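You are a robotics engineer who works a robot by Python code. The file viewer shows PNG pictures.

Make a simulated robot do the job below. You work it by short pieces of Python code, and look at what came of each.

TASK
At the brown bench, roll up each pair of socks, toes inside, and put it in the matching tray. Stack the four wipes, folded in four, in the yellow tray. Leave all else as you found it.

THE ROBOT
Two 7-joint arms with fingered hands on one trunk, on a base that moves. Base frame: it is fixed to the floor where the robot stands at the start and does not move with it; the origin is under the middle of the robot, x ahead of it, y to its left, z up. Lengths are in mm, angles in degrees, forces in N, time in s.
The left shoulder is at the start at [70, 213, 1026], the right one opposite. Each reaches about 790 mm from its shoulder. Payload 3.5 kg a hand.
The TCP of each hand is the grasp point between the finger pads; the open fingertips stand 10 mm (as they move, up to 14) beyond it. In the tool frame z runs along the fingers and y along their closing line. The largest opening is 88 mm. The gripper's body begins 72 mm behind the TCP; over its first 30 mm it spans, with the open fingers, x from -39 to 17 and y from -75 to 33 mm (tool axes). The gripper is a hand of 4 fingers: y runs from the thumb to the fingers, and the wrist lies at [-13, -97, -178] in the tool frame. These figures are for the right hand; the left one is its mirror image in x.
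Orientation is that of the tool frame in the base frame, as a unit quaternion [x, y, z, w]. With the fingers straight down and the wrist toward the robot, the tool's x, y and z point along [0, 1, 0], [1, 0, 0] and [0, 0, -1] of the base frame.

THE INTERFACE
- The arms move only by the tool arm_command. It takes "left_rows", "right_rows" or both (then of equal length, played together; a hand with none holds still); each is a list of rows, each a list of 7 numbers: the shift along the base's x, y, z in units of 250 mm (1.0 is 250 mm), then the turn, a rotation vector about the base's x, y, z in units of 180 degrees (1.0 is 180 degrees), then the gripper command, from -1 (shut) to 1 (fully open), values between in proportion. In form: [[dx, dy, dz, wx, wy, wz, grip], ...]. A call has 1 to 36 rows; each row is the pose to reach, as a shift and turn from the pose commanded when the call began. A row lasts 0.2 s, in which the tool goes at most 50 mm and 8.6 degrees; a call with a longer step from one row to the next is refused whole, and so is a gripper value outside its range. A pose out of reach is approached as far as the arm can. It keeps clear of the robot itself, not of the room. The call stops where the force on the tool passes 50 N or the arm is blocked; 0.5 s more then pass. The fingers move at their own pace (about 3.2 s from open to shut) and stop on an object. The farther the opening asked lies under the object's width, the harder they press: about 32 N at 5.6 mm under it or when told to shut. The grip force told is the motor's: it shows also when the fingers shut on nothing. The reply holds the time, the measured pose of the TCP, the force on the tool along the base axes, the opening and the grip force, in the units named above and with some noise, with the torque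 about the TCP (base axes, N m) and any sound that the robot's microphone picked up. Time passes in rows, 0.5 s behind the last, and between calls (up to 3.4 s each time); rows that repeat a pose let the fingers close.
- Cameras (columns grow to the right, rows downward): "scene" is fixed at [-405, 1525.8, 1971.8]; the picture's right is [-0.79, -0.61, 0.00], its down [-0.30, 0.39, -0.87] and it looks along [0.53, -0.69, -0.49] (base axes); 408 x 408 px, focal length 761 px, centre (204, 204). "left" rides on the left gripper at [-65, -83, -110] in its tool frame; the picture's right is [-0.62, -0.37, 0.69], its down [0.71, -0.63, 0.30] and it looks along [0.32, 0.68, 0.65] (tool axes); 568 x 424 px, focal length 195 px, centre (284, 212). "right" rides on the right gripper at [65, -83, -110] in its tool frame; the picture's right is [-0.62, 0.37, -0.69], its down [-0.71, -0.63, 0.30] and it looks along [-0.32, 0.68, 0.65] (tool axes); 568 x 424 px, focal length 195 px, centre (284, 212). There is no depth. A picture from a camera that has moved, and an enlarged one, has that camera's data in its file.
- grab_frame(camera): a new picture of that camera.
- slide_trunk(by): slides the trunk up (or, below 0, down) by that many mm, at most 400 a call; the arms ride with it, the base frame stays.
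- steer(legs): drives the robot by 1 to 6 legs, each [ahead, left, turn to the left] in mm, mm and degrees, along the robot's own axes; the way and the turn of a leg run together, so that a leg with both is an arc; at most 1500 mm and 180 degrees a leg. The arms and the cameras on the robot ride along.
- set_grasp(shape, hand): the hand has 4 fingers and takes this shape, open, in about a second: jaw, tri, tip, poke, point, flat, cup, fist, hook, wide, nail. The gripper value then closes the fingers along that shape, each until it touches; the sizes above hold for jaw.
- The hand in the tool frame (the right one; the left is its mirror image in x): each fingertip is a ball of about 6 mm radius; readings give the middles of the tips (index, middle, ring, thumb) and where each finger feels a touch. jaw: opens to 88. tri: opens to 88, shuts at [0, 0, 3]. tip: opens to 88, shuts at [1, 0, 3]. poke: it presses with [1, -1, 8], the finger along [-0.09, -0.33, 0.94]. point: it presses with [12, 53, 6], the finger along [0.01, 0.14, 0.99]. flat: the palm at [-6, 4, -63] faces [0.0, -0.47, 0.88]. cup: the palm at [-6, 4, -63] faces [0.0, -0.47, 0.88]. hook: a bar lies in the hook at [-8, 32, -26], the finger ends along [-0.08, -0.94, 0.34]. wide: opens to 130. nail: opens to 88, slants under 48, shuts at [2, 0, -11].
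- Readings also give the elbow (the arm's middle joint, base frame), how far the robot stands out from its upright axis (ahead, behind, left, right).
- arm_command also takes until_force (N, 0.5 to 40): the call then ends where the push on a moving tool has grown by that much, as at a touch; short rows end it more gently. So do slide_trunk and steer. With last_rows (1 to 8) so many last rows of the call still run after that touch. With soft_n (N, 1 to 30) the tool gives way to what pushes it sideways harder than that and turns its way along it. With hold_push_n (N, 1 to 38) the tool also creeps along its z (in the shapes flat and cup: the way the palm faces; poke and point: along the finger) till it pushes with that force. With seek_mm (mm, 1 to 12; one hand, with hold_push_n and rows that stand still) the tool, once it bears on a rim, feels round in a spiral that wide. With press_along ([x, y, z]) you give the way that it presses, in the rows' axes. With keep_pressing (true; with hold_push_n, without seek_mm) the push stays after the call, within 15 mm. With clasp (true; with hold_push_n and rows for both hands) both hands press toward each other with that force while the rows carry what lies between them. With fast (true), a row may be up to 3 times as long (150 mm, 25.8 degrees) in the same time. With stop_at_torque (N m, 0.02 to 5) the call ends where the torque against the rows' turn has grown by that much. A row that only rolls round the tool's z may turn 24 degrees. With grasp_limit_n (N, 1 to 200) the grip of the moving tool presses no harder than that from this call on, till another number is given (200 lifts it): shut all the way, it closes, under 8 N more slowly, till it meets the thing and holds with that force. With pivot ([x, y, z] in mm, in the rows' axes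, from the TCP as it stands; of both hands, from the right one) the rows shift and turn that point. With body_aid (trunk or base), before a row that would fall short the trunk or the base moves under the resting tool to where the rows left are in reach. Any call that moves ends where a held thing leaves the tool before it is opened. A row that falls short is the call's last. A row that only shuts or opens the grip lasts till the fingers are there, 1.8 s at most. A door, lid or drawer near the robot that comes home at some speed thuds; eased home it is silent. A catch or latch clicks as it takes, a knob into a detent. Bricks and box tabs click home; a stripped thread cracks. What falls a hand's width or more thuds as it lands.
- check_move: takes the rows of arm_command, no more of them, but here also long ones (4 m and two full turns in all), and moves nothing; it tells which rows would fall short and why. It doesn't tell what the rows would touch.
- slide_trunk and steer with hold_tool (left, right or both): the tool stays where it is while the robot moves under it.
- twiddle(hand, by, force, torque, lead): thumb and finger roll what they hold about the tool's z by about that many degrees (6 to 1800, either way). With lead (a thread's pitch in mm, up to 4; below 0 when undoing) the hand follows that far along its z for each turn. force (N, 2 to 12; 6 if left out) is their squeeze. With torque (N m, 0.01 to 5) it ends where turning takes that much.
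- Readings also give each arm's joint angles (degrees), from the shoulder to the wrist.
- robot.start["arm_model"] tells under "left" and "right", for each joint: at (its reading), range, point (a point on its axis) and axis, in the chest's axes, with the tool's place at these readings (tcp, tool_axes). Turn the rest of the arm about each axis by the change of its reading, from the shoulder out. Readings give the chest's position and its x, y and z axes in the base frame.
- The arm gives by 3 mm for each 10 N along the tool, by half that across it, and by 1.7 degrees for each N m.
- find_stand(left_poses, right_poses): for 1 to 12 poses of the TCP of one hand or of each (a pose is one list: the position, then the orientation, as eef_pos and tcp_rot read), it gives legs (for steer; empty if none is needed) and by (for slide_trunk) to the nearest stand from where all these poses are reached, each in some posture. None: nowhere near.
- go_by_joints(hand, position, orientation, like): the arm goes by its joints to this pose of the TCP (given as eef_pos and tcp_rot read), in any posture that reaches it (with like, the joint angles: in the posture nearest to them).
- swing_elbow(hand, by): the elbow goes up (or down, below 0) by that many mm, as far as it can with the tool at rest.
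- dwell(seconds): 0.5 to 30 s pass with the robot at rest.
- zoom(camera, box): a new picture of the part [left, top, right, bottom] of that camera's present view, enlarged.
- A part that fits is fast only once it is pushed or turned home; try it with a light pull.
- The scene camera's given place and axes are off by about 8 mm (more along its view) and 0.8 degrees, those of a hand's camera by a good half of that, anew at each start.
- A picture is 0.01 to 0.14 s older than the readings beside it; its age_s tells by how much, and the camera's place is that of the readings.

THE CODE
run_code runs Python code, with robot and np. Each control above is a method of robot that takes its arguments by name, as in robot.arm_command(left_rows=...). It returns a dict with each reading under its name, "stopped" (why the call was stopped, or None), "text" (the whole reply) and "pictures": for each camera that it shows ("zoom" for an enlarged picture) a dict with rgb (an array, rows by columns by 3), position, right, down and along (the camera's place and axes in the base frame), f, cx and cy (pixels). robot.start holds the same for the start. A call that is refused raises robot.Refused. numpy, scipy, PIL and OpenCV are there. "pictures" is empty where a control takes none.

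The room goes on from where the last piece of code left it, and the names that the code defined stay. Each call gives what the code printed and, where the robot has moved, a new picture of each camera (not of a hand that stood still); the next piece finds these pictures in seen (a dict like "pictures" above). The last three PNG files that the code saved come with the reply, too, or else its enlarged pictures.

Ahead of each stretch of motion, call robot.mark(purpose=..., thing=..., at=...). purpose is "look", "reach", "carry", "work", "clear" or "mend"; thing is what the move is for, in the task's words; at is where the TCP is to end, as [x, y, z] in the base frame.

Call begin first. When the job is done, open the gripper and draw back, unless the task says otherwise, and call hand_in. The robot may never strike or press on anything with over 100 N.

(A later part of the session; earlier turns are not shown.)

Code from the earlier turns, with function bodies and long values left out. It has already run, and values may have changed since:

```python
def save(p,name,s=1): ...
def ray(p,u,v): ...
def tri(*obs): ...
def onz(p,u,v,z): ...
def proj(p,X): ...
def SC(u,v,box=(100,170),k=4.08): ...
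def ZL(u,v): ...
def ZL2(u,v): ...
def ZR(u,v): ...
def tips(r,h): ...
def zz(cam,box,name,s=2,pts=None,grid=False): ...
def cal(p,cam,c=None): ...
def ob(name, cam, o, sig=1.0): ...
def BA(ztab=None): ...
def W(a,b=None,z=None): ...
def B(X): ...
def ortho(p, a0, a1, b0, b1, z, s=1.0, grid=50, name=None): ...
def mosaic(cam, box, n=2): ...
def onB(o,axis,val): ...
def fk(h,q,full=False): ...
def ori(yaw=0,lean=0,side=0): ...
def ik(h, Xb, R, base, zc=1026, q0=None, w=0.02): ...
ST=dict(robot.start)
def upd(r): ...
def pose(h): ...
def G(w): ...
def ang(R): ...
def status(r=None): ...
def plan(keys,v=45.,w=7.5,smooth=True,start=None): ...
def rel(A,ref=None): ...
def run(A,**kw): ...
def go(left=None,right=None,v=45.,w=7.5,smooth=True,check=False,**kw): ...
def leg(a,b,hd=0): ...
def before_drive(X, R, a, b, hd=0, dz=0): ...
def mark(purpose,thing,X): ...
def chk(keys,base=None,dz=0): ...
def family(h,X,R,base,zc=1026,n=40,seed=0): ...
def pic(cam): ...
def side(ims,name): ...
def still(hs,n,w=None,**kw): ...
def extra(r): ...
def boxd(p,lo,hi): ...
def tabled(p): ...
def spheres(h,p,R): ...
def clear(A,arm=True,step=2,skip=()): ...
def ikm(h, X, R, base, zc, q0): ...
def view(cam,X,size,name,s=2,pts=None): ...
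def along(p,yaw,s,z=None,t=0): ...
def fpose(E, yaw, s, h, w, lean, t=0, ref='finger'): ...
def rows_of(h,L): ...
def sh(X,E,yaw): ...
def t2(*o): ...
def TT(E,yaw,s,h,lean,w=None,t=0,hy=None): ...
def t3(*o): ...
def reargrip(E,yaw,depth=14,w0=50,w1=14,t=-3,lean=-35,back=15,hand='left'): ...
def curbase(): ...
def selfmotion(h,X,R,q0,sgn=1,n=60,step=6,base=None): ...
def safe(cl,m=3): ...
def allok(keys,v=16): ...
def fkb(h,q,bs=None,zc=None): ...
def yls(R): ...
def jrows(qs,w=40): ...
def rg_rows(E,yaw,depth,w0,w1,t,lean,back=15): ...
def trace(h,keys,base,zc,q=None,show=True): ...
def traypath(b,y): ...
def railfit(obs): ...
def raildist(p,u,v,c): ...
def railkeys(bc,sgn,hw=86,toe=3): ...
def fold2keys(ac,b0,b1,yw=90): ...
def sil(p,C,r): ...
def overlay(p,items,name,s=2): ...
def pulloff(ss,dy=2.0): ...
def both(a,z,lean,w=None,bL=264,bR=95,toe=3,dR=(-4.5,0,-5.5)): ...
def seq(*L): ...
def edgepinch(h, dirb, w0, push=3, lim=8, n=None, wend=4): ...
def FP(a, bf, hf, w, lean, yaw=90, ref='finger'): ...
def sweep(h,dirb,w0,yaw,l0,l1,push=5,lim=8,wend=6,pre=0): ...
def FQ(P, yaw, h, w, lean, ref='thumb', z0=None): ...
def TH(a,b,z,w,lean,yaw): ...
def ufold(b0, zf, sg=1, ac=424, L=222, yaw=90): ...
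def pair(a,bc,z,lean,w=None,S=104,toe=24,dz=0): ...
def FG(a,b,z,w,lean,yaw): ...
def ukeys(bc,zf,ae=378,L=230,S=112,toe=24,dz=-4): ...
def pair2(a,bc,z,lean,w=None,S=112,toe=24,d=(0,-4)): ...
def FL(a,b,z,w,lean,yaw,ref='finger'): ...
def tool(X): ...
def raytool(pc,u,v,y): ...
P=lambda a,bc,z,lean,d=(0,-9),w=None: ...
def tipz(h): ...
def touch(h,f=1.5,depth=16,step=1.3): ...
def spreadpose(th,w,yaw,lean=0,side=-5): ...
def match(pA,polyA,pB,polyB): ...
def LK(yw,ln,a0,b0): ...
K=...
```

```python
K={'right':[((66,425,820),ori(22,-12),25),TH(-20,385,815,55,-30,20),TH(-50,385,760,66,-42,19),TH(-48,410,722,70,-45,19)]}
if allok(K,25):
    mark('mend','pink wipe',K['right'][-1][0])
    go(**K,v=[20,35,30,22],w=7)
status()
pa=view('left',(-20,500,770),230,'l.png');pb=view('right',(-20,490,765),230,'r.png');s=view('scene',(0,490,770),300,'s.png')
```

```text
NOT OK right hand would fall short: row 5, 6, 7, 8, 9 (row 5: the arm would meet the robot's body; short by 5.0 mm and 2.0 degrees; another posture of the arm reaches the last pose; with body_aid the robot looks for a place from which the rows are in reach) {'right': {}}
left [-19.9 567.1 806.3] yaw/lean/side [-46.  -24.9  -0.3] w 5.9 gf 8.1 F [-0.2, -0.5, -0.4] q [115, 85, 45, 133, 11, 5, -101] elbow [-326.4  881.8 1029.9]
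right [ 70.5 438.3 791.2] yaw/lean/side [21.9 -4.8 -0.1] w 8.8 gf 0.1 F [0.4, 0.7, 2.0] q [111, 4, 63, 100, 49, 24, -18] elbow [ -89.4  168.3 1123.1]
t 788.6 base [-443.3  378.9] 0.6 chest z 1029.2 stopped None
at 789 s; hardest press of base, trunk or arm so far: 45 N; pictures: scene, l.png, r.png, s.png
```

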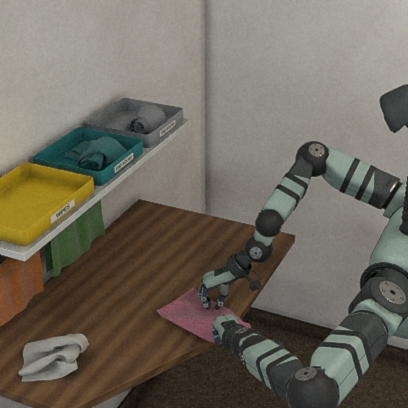

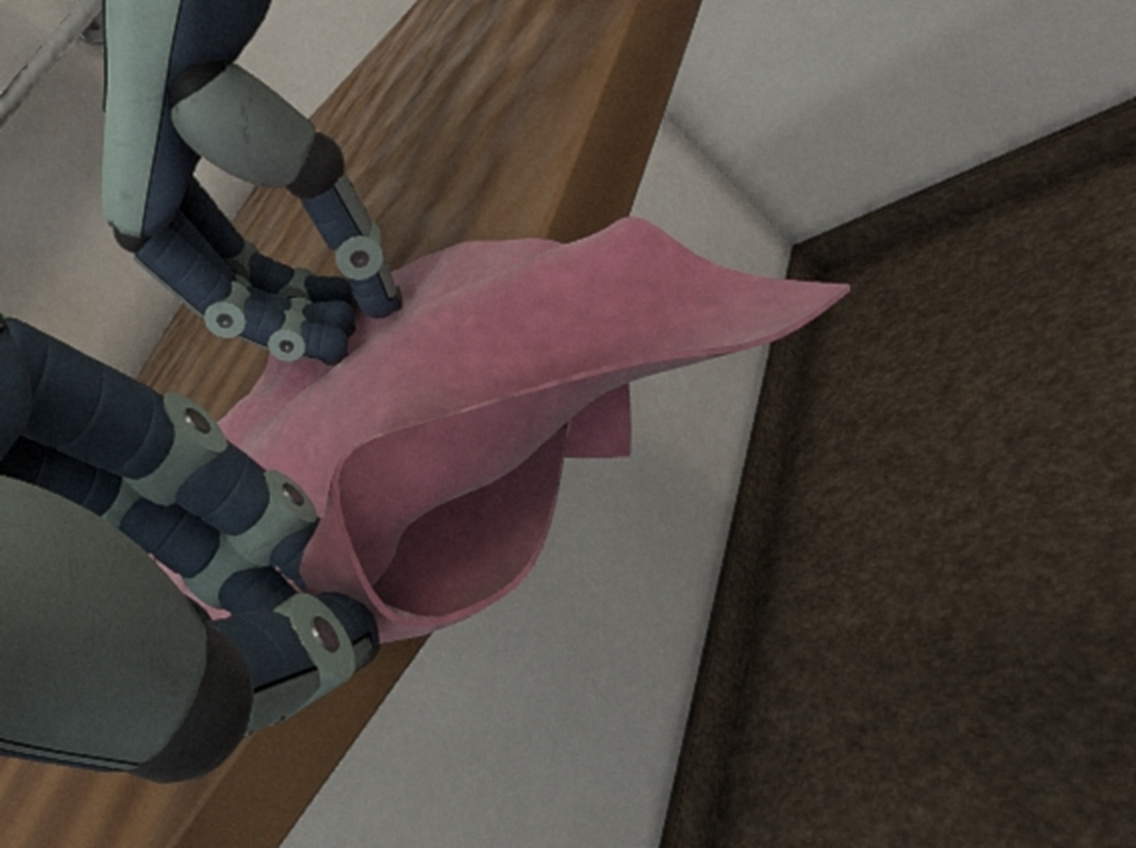

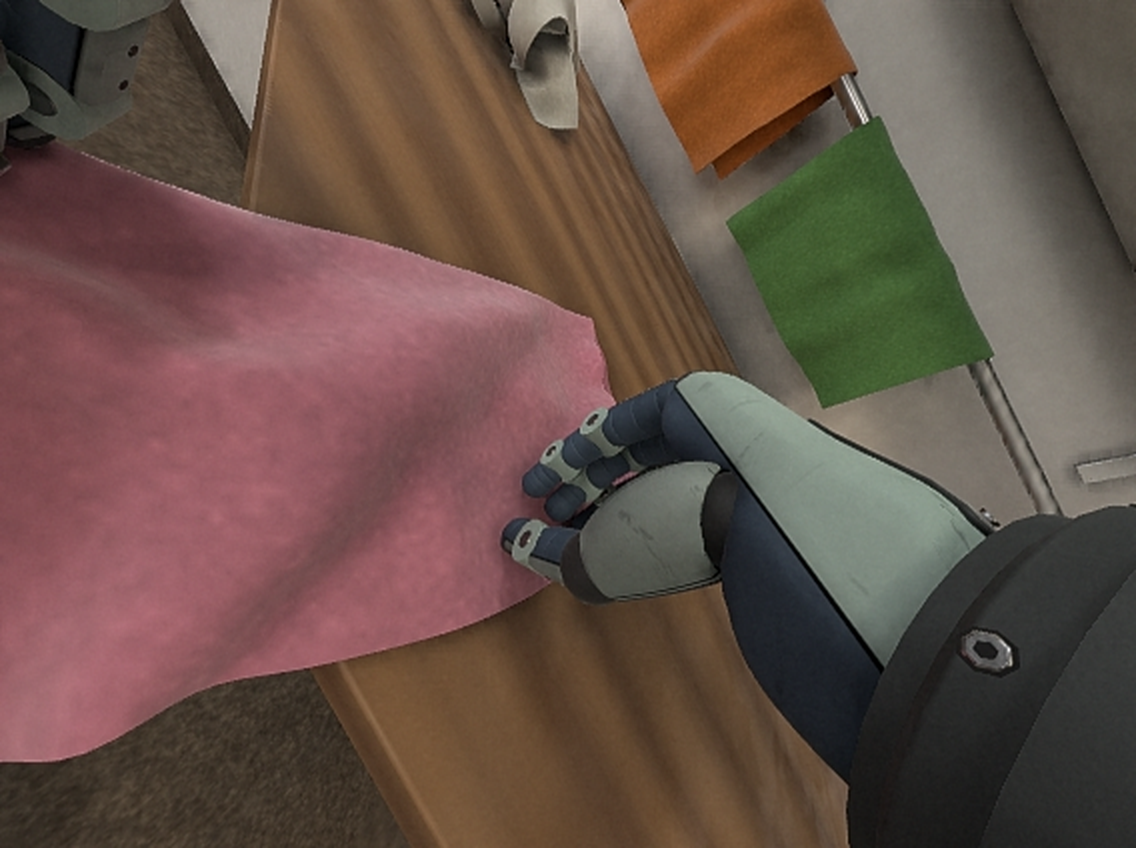

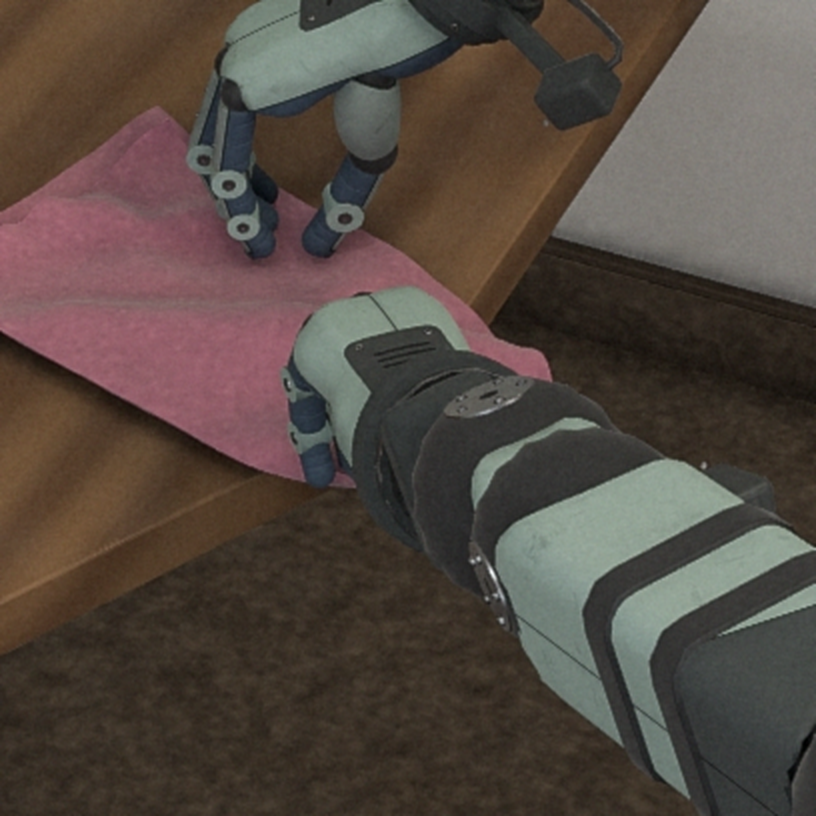

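```python
KK={'right':[((70,438,791),ori(22,-5),9),TH(-20,385,815,55,-30,20),TH(-50,385,760,66,-42,19),TH(-48,410,722,70,-45,19),TH(-20,490,735,74,-47,10),TH(-50,480,770,30,-45,10),TH(-55,470,790,2,-30,10)],
    'left':[((-20,567,806),ori(-46,-25),None)]*7}
for bs in[(-500,470,0),(-520,470,0),(-520,500,-8),(-540,500,0)]:
    print(bs,chk(KK,base=bs)[:250])
```

```text
(-500, 470, 0) right hand would fall short: row 6, 7 (row 6: joint 5, 7 at its end (1 is at the shoulder); short by 46.0 mm and 2.0 degrees; another posture of the arm reaches the last pose; with body_aid the robot looks for a place from which the rows are in reach
(-520, 470, 0) right hand would fall short: row 6, 7 (row 6: joint 5, 7 at its end (1 is at the shoulder); short by 27.0 mm and 1.0 degrees; another posture of the arm reaches the last pose; with body_aid the robot looks for a place from which the rows are in reach
(-520, 500, -8) every row is in reach
(-540, 500, 0) right hand would fall short: row 7 (row 7: joint 5, 7 at its end (1 is at the shoulder); short by 21.0 mm and 16.0 degrees; another posture of the arm reaches the last pose; with body_aid the robot looks for a place from which the rows are in reach)
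at 789 s; hardest press of base, trunk or arm so far: 45 N; pictures: scene
```

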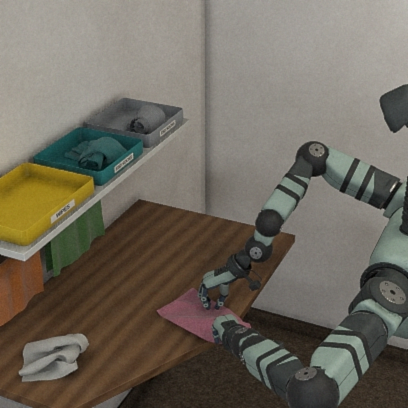

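```python
mark('mend','pink wipe',(0,385,850))
go(right=[((66,425,835),ori(22,-12),40)],v=25)
upd(robot.steer(legs=[leg(-515,480,-5)],hold_tool='left'));print(ST['stopped'])
status()
k=TH(-40,385,835,60,-38,20)
bs=curbase()[0]
for q0 in([115,60,50,125,15,10,-60],[100,70,45,125,0,10,-80],[90,60,60,120,-10,20,-80]):
    print(ik('right',k[0],k[1],bs,ST['chest position'][2],q0)[:2], ik('right',*TH(-20,490,735,74,-47,10)[:2],bs,ST['chest position'][2],q0)[:2])
```

```text
None
left [-20.9 565.8 806.5] yaw/lean/side [-45.8 -24.8  -0.2] w 5.9 gf 7.9 F [-0.2, -0.3, -0.5] q [109, 64, 47, 127, 1, 19, -89] elbow [-256.4  921.7 1060. ]
right [ -2.8 476.2 835.4] yaw/lean/side [ 16.6 -12.1   0.2] w 40.0 gf 0.1 F [0.3, 1.5, 0.8] q [116, 10, 65, 110, 51, 31, -14] elbow [-193.4  209.3 1146.1]
t 792.9 base [-513.  474.] -4.9 chest z 1029.6 stopped None
(array([104.,  40.,  51., 131., -19.,  59., -86.]), 0.1) (array([ 98.,  -3.,  40., 107.,   2.,  88., -37.]), 0.0)
(array([ 99.,  43.,  57., 131., -17.,  59., -89.]), 0.0) (array([ 99.,  -4.,  36., 107., -14.,  88., -49.]), 0.0)
(array([ 93.,  45.,  63., 131., -14.,  59., -92.]), 0.0) (array([  56.,   10.,   68.,   98.,  -81.,   55., -154.]), 0.1)
at 793 s; hardest press of base, trunk or arm so far: 45 N; pictures: scene, right
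```

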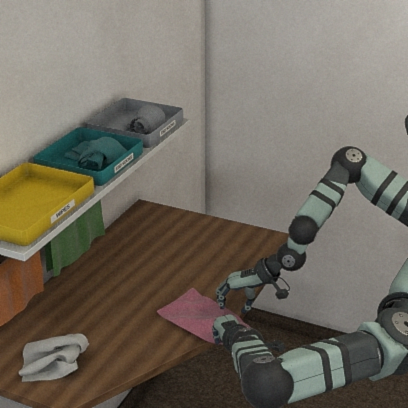

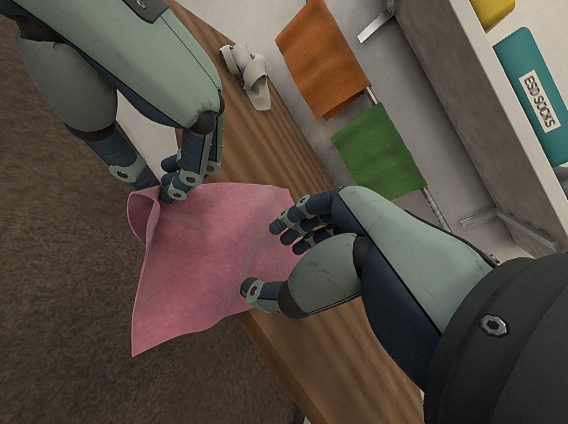

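```python
K={'right':[TH(-30,395,822,55,-28,18),TH(-52,385,765,66,-40,17),TH(-50,405,718,70,-45,15)]}
if allok(K,25):
    mark('mend','pink wipe',K['right'][-1][0])
    go(**K,v=[30,30,22],w=7)
status()
pa=view('left',(-20,500,770),230,'l.png');pb=view('right',(-20,490,765),230,'r.png');s=view('scene',(0,490,770),300,'s.png')
```

```text
left [-21.7 565.6 806.8] yaw/lean/side [-45.8 -24.8  -0.2] w 5.9 gf 8.2 F [-0.2, -0.2, -0.5] q [109, 64, 47, 126, 1, 19, -89] elbow [-256.4  921.7 1060. ]
right [-23.8 410.  753.8] yaw/lean/side [ 14.7 -45.9  -0.1] w 69.8 gf 0.0 F [-0.7, -1.2, 9.2] q [67, 25, 49, 113, -85, 50, -144] elbow [-225.   129.3  905. ]
t 795.2 base [-513.   473.9] -4.9 chest z 1029.1 stopped None
at 795 s; hardest press of base, trunk or arm so far: 45 N; pictures: scene, right, l.png, r.png, s.png
```

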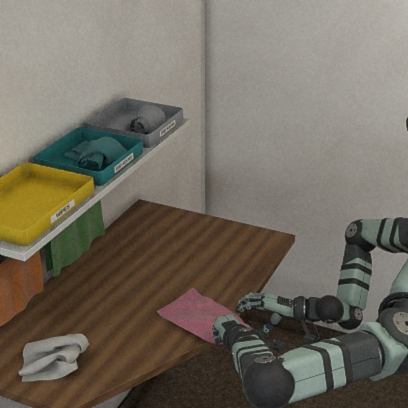

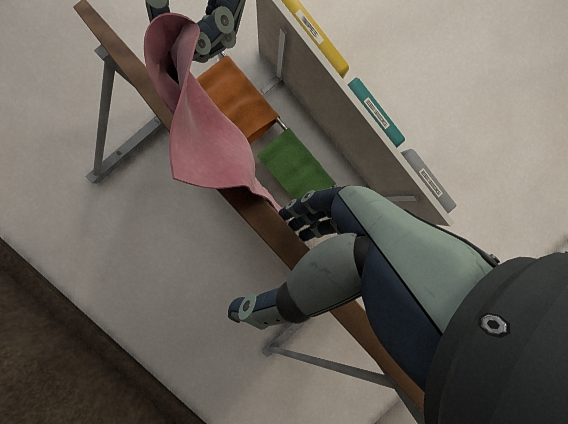

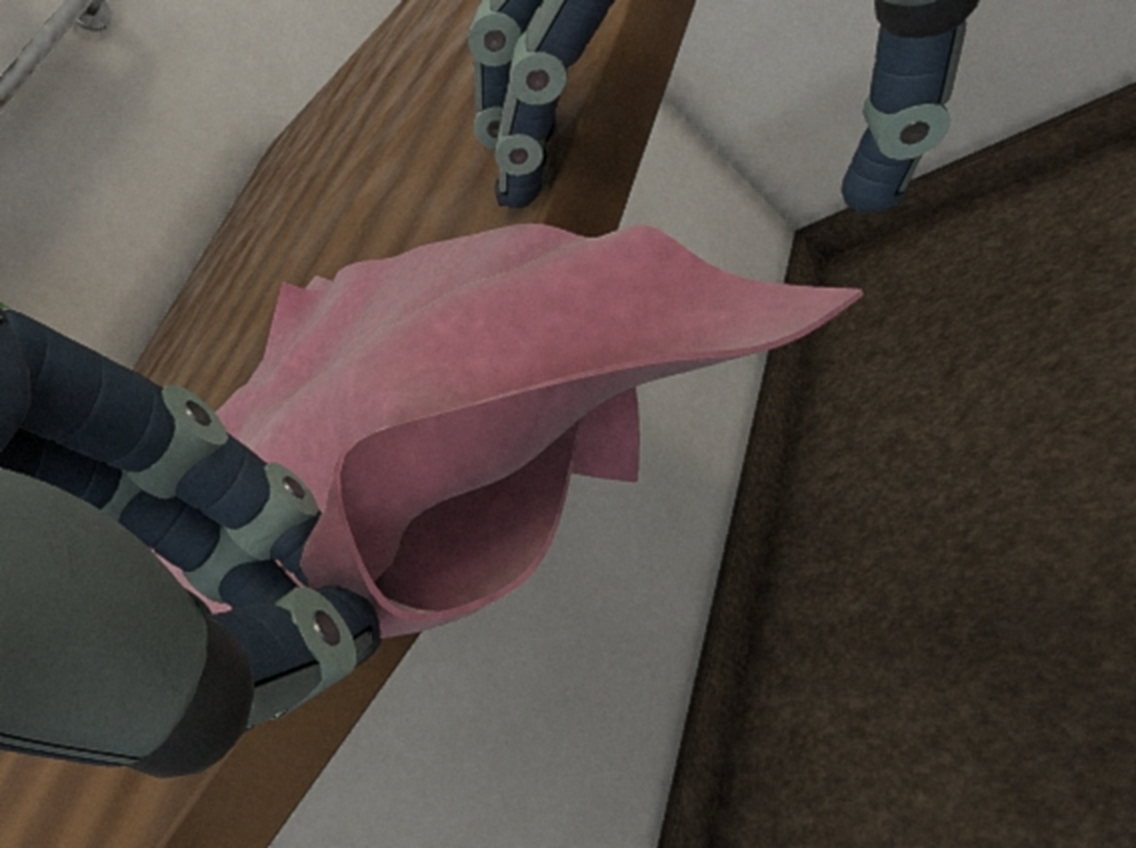

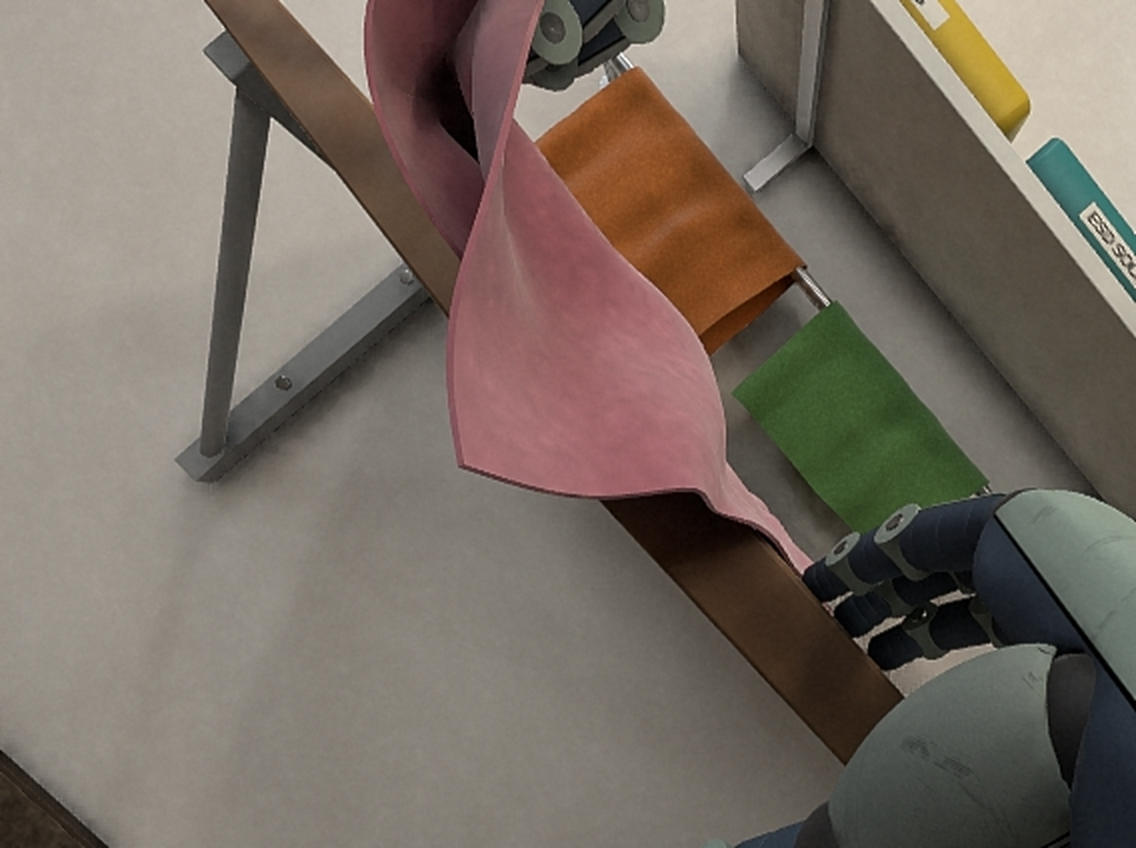

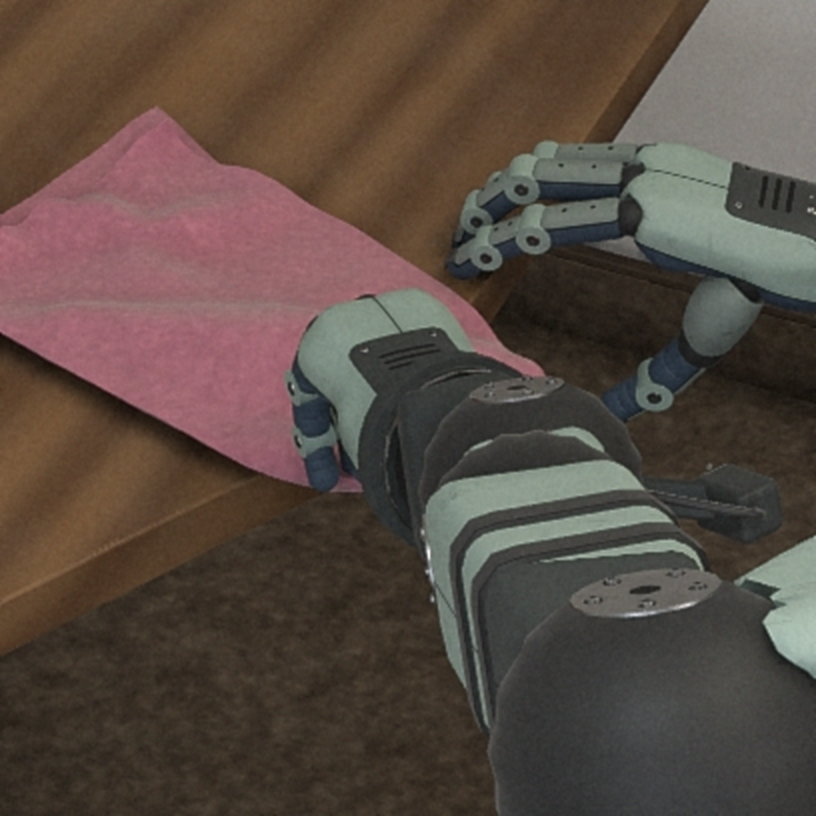

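```python
p=B(pose('right')[0])
K={'right':[(p+[-10,0,5],None,70),(p+[-42,0,0],ori(15,-52),45),((-70,425,715),ori(15,-64),16),((-62,450,700),ori(12,-68),6)]}
if allok(K,20):
    mark('mend','pink wipe',K['right'][-1][0])
    go(**K,v=[10,16,16,16],w=6)
status()
pb=view('right',(-20,490,765),230,'r.png');pa=view('left',(-20,500,770),230,'l.png')
```

```text
left [-20.7 566.5 806.6] yaw/lean/side [-45.8 -24.8  -0.2] w 5.9 gf 8.0 F [-0.1, -0.3, -0.3] q [109, 63, 47, 127, 1, 19, -89] elbow [-256.4  921.7 1060. ]
right [-60.9 452.2 696. ] yaw/lean/side [ 12.9 -67.   -0.5] w 5.9 gf 0.1 F [1.0, 3.2, 1.4] q [23, 18, 83, 88, -79, 2, -154] elbow [-355.6  185.   762.1]
t 798.1 base [-512.9  474. ] -4.9 chest z 1029.0 stopped None
at 798 s; hardest press of base, trunk or arm so far: 45 N; pictures: scene, right, r.png, l.png
```

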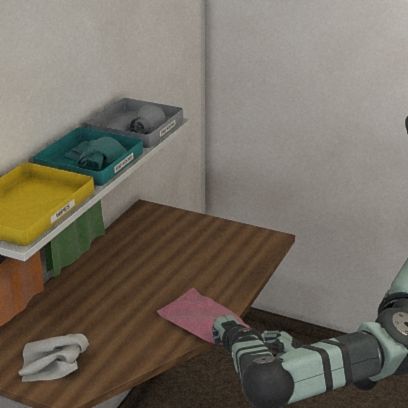

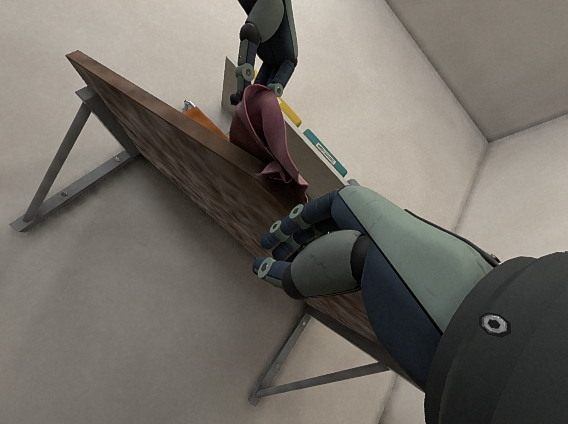

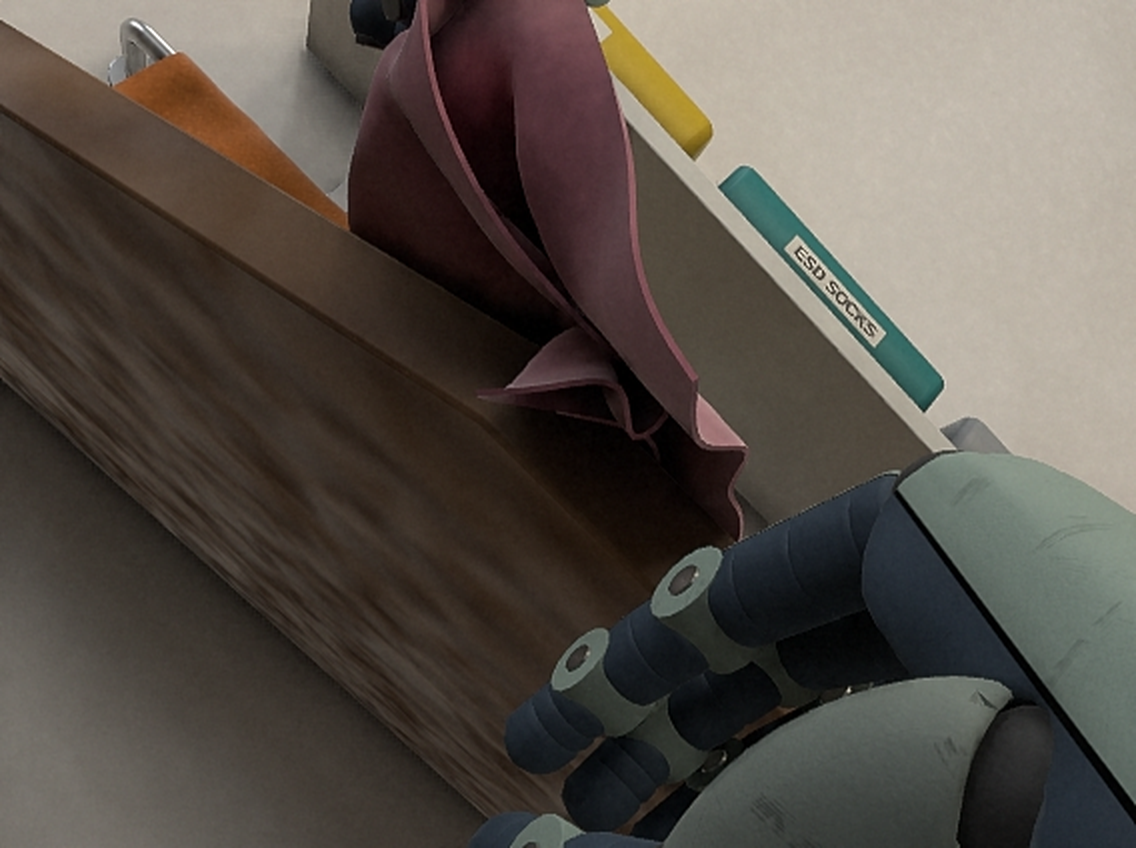

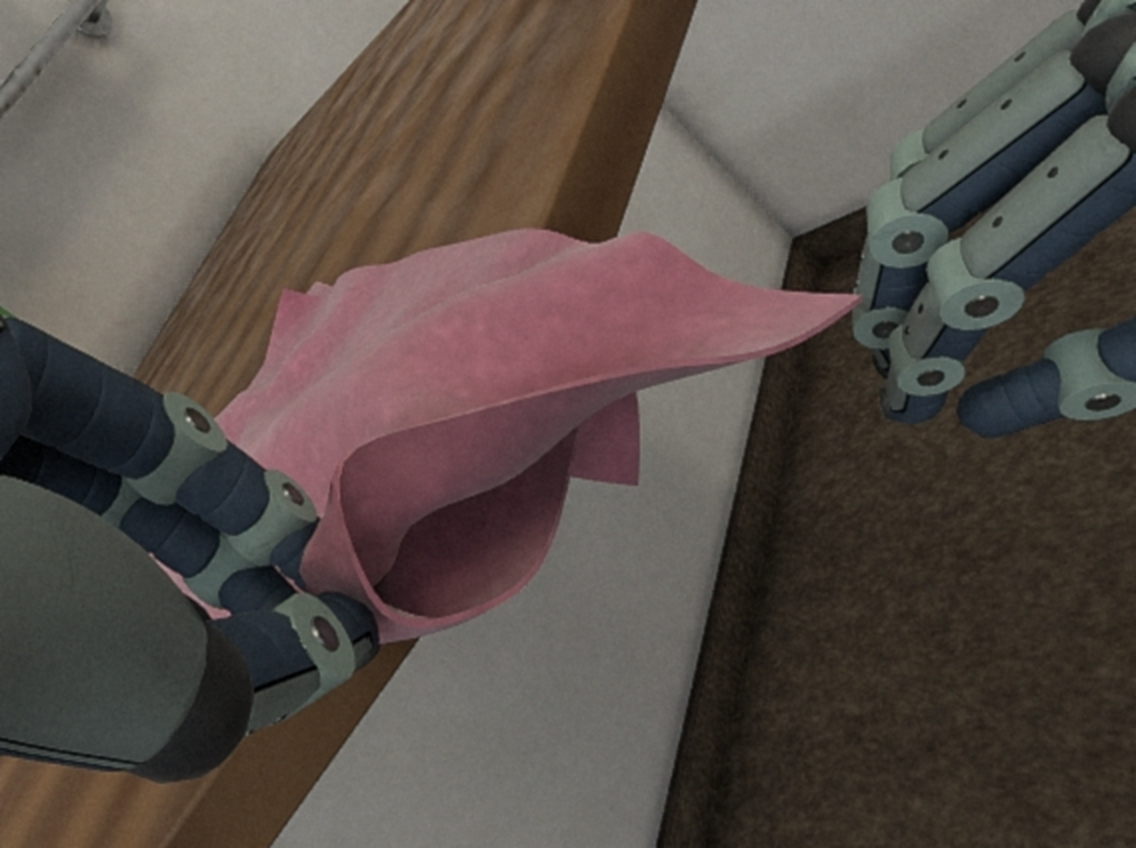

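```python
print('outer corner',t3((pb,477,397),(pa,638,485)))
print('inner corner',t3((pb,697,382),(pa,861,297)))
print('outer front edge');match(pa,[(440,614),(520,585),(560,510),(574,440)],pb,[(430,30),(440,100),(480,200),(530,265),(580,315),(620,360),(665,410)])
print('flap');match(pa,[(572,477),(600,480),(639,440),(636,395)],pb,[(580,325),(545,345),(505,388),(477,397),(540,387),(600,380),(625,400),(637,435)])
zb=view('right',(-15,490,768),110,'r.png')
```

```text
outer corner (array([-25.9, 506. , 752.7]), [0.7, 0.7])
inner corner (array([-71.9, 479.8, 760. ]), [0.1, 0.1])
outer front edge
(440, 614) (array([-35. , 559.7, 794.8]), [0.1, 0.1]) 3
(520, 585) (array([-38.6, 548.5, 784.3]), [0.1, 0.1]) 14
(560, 510) (array([-34.6, 529. , 777.9]), [0.0, 0.0]) 29
(574, 440) (array([-32.3, 512.5, 777.7]), [0.2, 0.2]) 44
flap
(572, 477) (array([-15. , 506.1, 761.2]), [0.1, 0.1]) 26
(600, 480) (array([-19.9, 506. , 757.9]), [0.0, 0.0]) 28
(639, 440) (array([-34.5, 503.9, 764.3]), [0.1, 0.1]) 13
(636, 395) (array([-33.5, 493.8, 767.4]), [0.2, 0.2]) 54
at 798 s; hardest press of base, trunk or arm so far: 45 N; pictures: r.png
```

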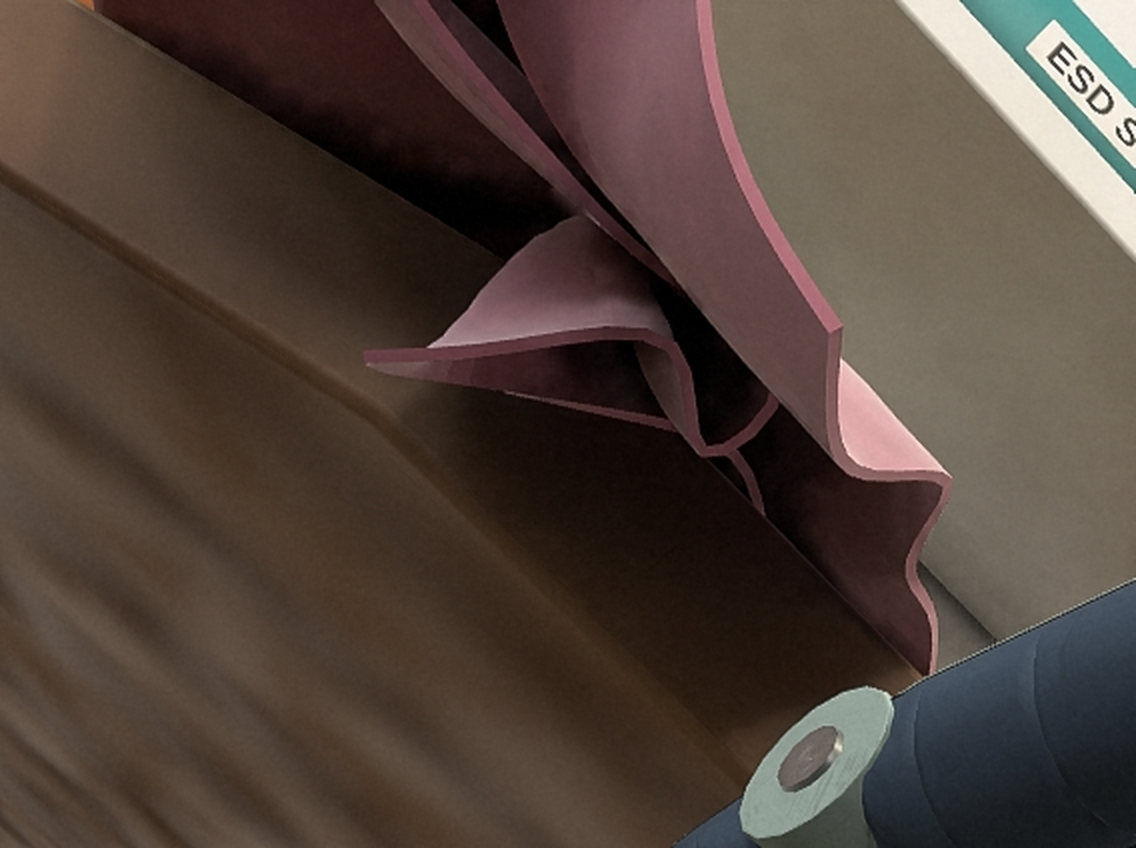

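```python
def sweepkeys(yw,ln,w):
    R=[TH(-75,455,700,30,-68,14),TH(-125,470,725,w,ln,yw),TH(-120,505,748,w,ln,yw),TH(-60,520,752,w,ln,yw),TH(-16,520,762,w,ln,yw),TH(-18,498,768,w,ln,yw),TH(-26,470,772,w,ln,yw),TH(-34,448,776,w,ln,yw)]
    L=[((-21,566,807),ori(-52,-28),None),((-21,566,808),ori(-60,-34),None)]+[((-21,566,810),ori(-66,-38),None)]*6
    return {'right':R,'left':L}
for yw,ln,w in[(20,-68,66),(30,-68,66),(25,-75,70),(10,-70,66)]:
    K=sweepkeys(yw,ln,w);print(yw,ln,w,allok(K,16))
for k in K['right']: print(np.round(k[0]))
```

```text
20 -68 66 True
30 -68 66 True
25 -75 70 True
NOT OK right hand would fall short: row 6, 7, 8, 9, 10, 11 (row 6: joint 5, 7 at its end (1 is at the shoulder); short by 8.0 mm and 1.0 degrees; another posture of the arm reaches the last pose; with body_aid the robot looks for a place from which the rows are in reach) {'right': {'IKerr': (20.7, 7)}, 'left': {}}
10 -70 66 False
[-70. 456. 721.]
[-115.  472.  763.]
[-110.  507.  786.]
[-50. 522. 790.]
[ -6. 522. 800.]
[ -8. 500. 806.]
[-16. 472. 810.]
[-24. 450. 814.]
at 798 s; hardest press of base, trunk or arm so far: 45 N; pictures: scene
```

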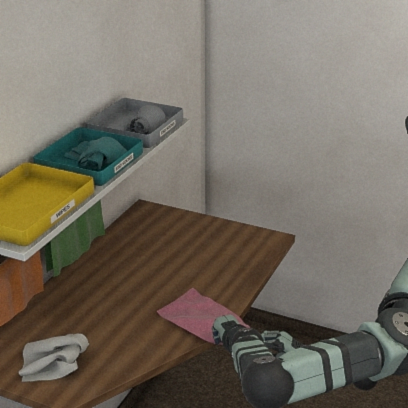

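```python
K=sweepkeys(25,-68,66)
K1={h:K[h][:5] for h in K}
if allok(K1,16):
    mark('mend','pink wipe',K1['right'][-1][0])
    go(**{h:K1[h][:3] for h in K1},v=24,w=6)
    go(right=K1['right'][3:],v=8,w=6,until_force=5)
status()
pb=view('right',(-20,500,770),170,'r.png');pa=view('left',(-20,500,770),200,'l.png')
```

```text
left [-20.9 565.5 810.3] yaw/lean/side [-65.6 -38.   -0.2] w 5.9 gf 8.0 F [0.2, -0.3, -0.6] q [101, 65, 46, 114, -15, -14, -103] elbow [-260.5  925.8 1038. ]
right [ -4.6 524.8 799.3] yaw/lean/side [ 25.3 -68.   -0.4] w 68.0 gf 0.1 F [0.5, 3.3, 1.2] q [36, 17, 91, 98, -57, 12, -155] elbow [-298.   184.7  793.1]
t 804.8 base [-512.9  474. ] -4.9 chest z 1029.7 stopped None
at 805 s; hardest press of base, trunk or arm so far: 45 N; pictures: scene, right, left, r.png, l.png
```

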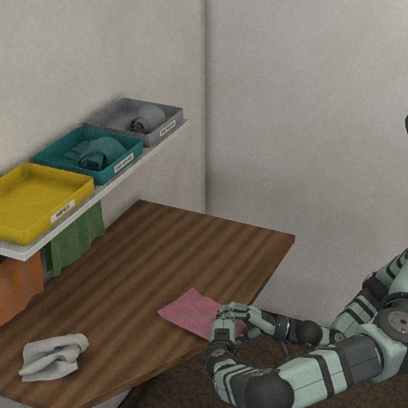

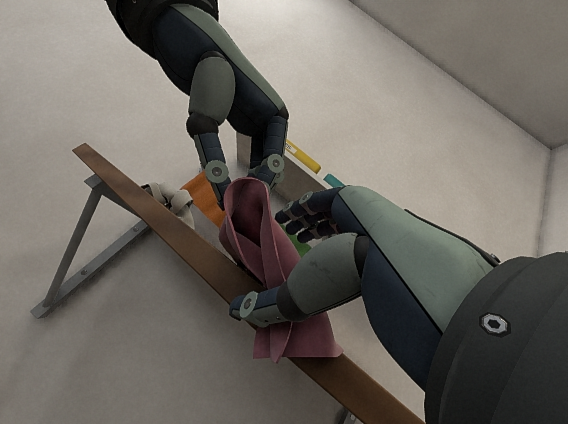

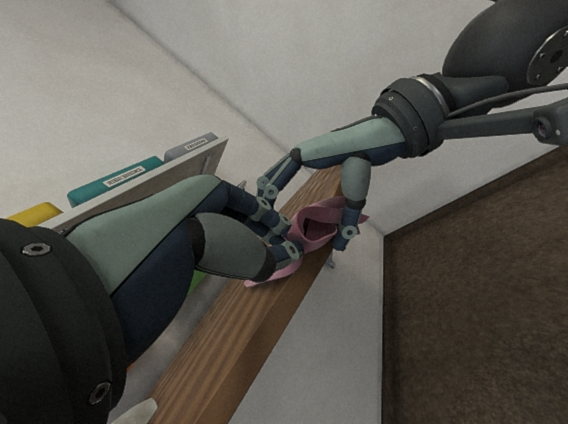

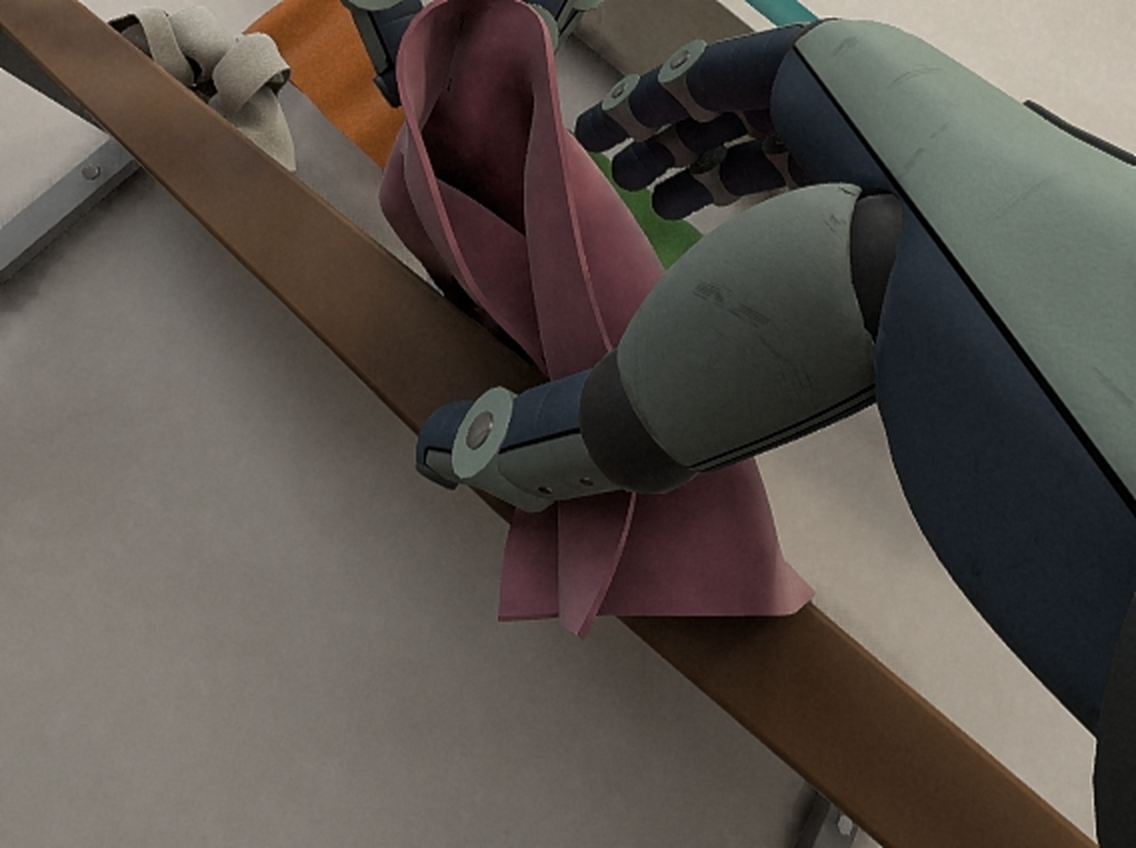

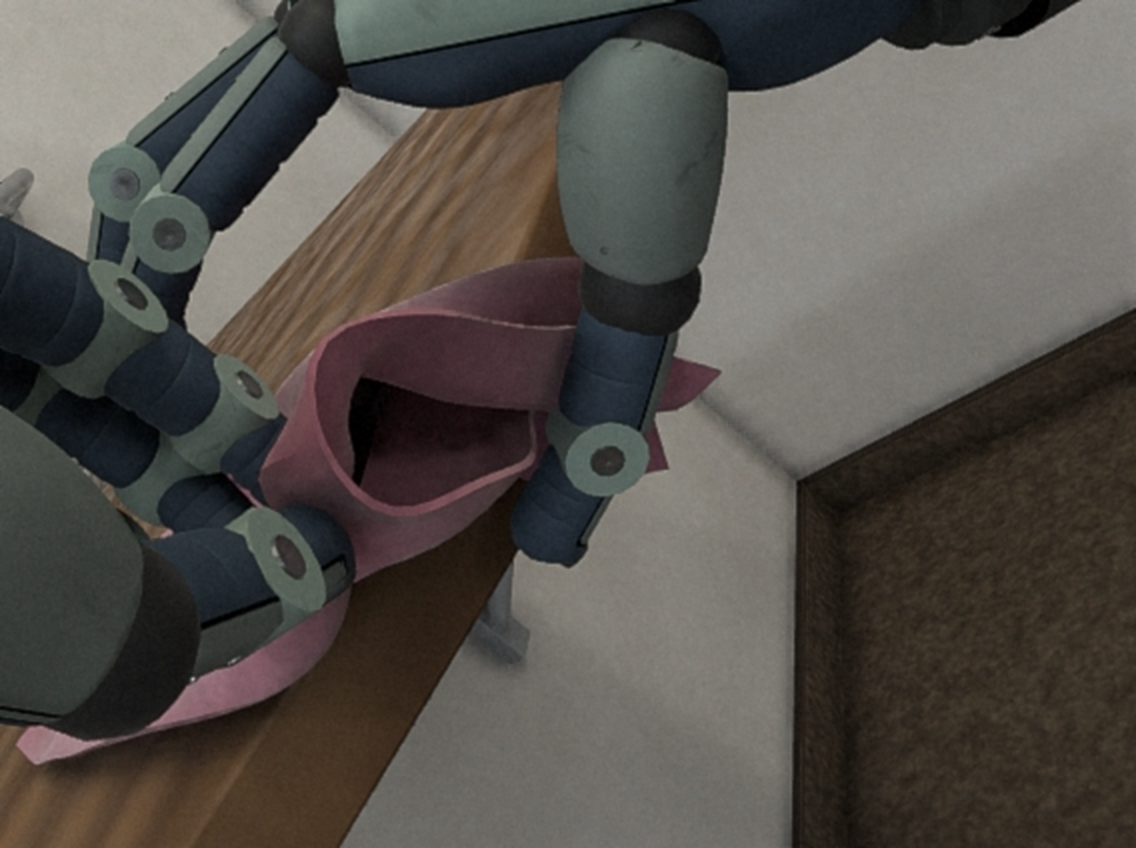

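```python
print('outer corner',t3((pb,500,620),(pa,668,468)))
print('inner corner',t3((pb,583,637),(pa,720,372)))
print(tipz('right').round(1))
print('hem at edge',onB((pb,810/2,600/2),0,0),onB((pb,780/2,612/2),0,-8))
print('inner front edge');match(pa,[(330,340),(420,313),(500,322),(570,327)],pb,[(550,30),(560,150),(580,250),(610,350),(633,495)])
print('outer front edge');match(pa,[(420,512),(480,485),(530,462),(535,415)],pb,[(400,60),(410,140),(445,230),(475,300),(550,378)])
```

```text
outer corner (array([-26. , 498.7, 750.8]), [0.7, 0.7])
inner corner (array([-44.3, 492.8, 758.9]), [0.5, 0.5])
[[  9.8 537.7 834.1]
 [ 15.5 524.3 833.6]
 [ 18.5 510.3 835. ]
 [-15.8 519.8 761.1]]
hem at edge [  0.  443.7 782.9] [ -8.  452.2 777.4]
inner front edge
(330, 340) (array([-43. , 552.4, 824.1]), [0.1, 0.1]) 1
(420, 313) (array([-52.9, 548.8, 818. ]), [0.1, 0.1]) 3
(500, 322) (array([-52.7, 538.2, 806.9]), [0.1, 0.1]) 18
(570, 327) (array([-47.5, 518.8, 792.9]), [0.0, 0.0]) 49
outer front edge
(420, 512) (array([ -3.3, 525.5, 784.2]), [0.0, 0.0]) 67
(480, 485) (array([-50.9, 565.1, 801.3]), [0.1, 0.1]) 0
(530, 462) (array([-56.4, 562.6, 799.2]), [0.0, 0.0]) 1
(535, 415) (array([-27.4, 514.7, 781.8]), [0.4, 0.4]) 79
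at 805 s; hardest press of base, trunk or arm so far: 45 N; pictures: none, as the robot has not moved
```

```python
K={'right':[TH(-15,503,764,66,-68,20),TH(-17,486,767,62,-66,16),TH(-20,470,771,56,-63,14)]}
if allok(K,8):
    mark('mend','pink wipe',K['right'][-1][0])
    go(**K,v=7,w=4)
status();print(tipz('right').round(1))
pb=view('right',(-25,475,775),170,'r.png');pa=view('left',(-25,480,775),200,'l.png');s=view('scene',(0,480,775),260,'s.png')
```

```text
left [-20.9 565.6 810.4] yaw/lean/side [-65.6 -38.   -0.2] w 5.9 gf 7.5 F [0.1, -0.2, -0.6] q [101, 65, 46, 114, -15, -14, -103] elbow [-261.5  926.1 1038.1]
right [ -7.8 473.6 802.5] yaw/lean/side [ 13.6 -63.2   0.5] w 57.4 gf 0.0 F [1.2, 3.3, 1.1] q [32, 19, 94, 106, -65, 20, -166] elbow [-314.   174.2  786. ]
t 806.9 base [-512.9  474. ] -4.9 chest z 1029.2 stopped None
[[ 10.4 482.6 831.7]
 [ 12.9 469.2 831.5]
 [ 12.5 454.9 832.2]
 [-20.1 471.3 770.4]]
at 807 s; hardest press of base, trunk or arm so far: 45 N; pictures: scene, right, r.png, l.png, s.png
```

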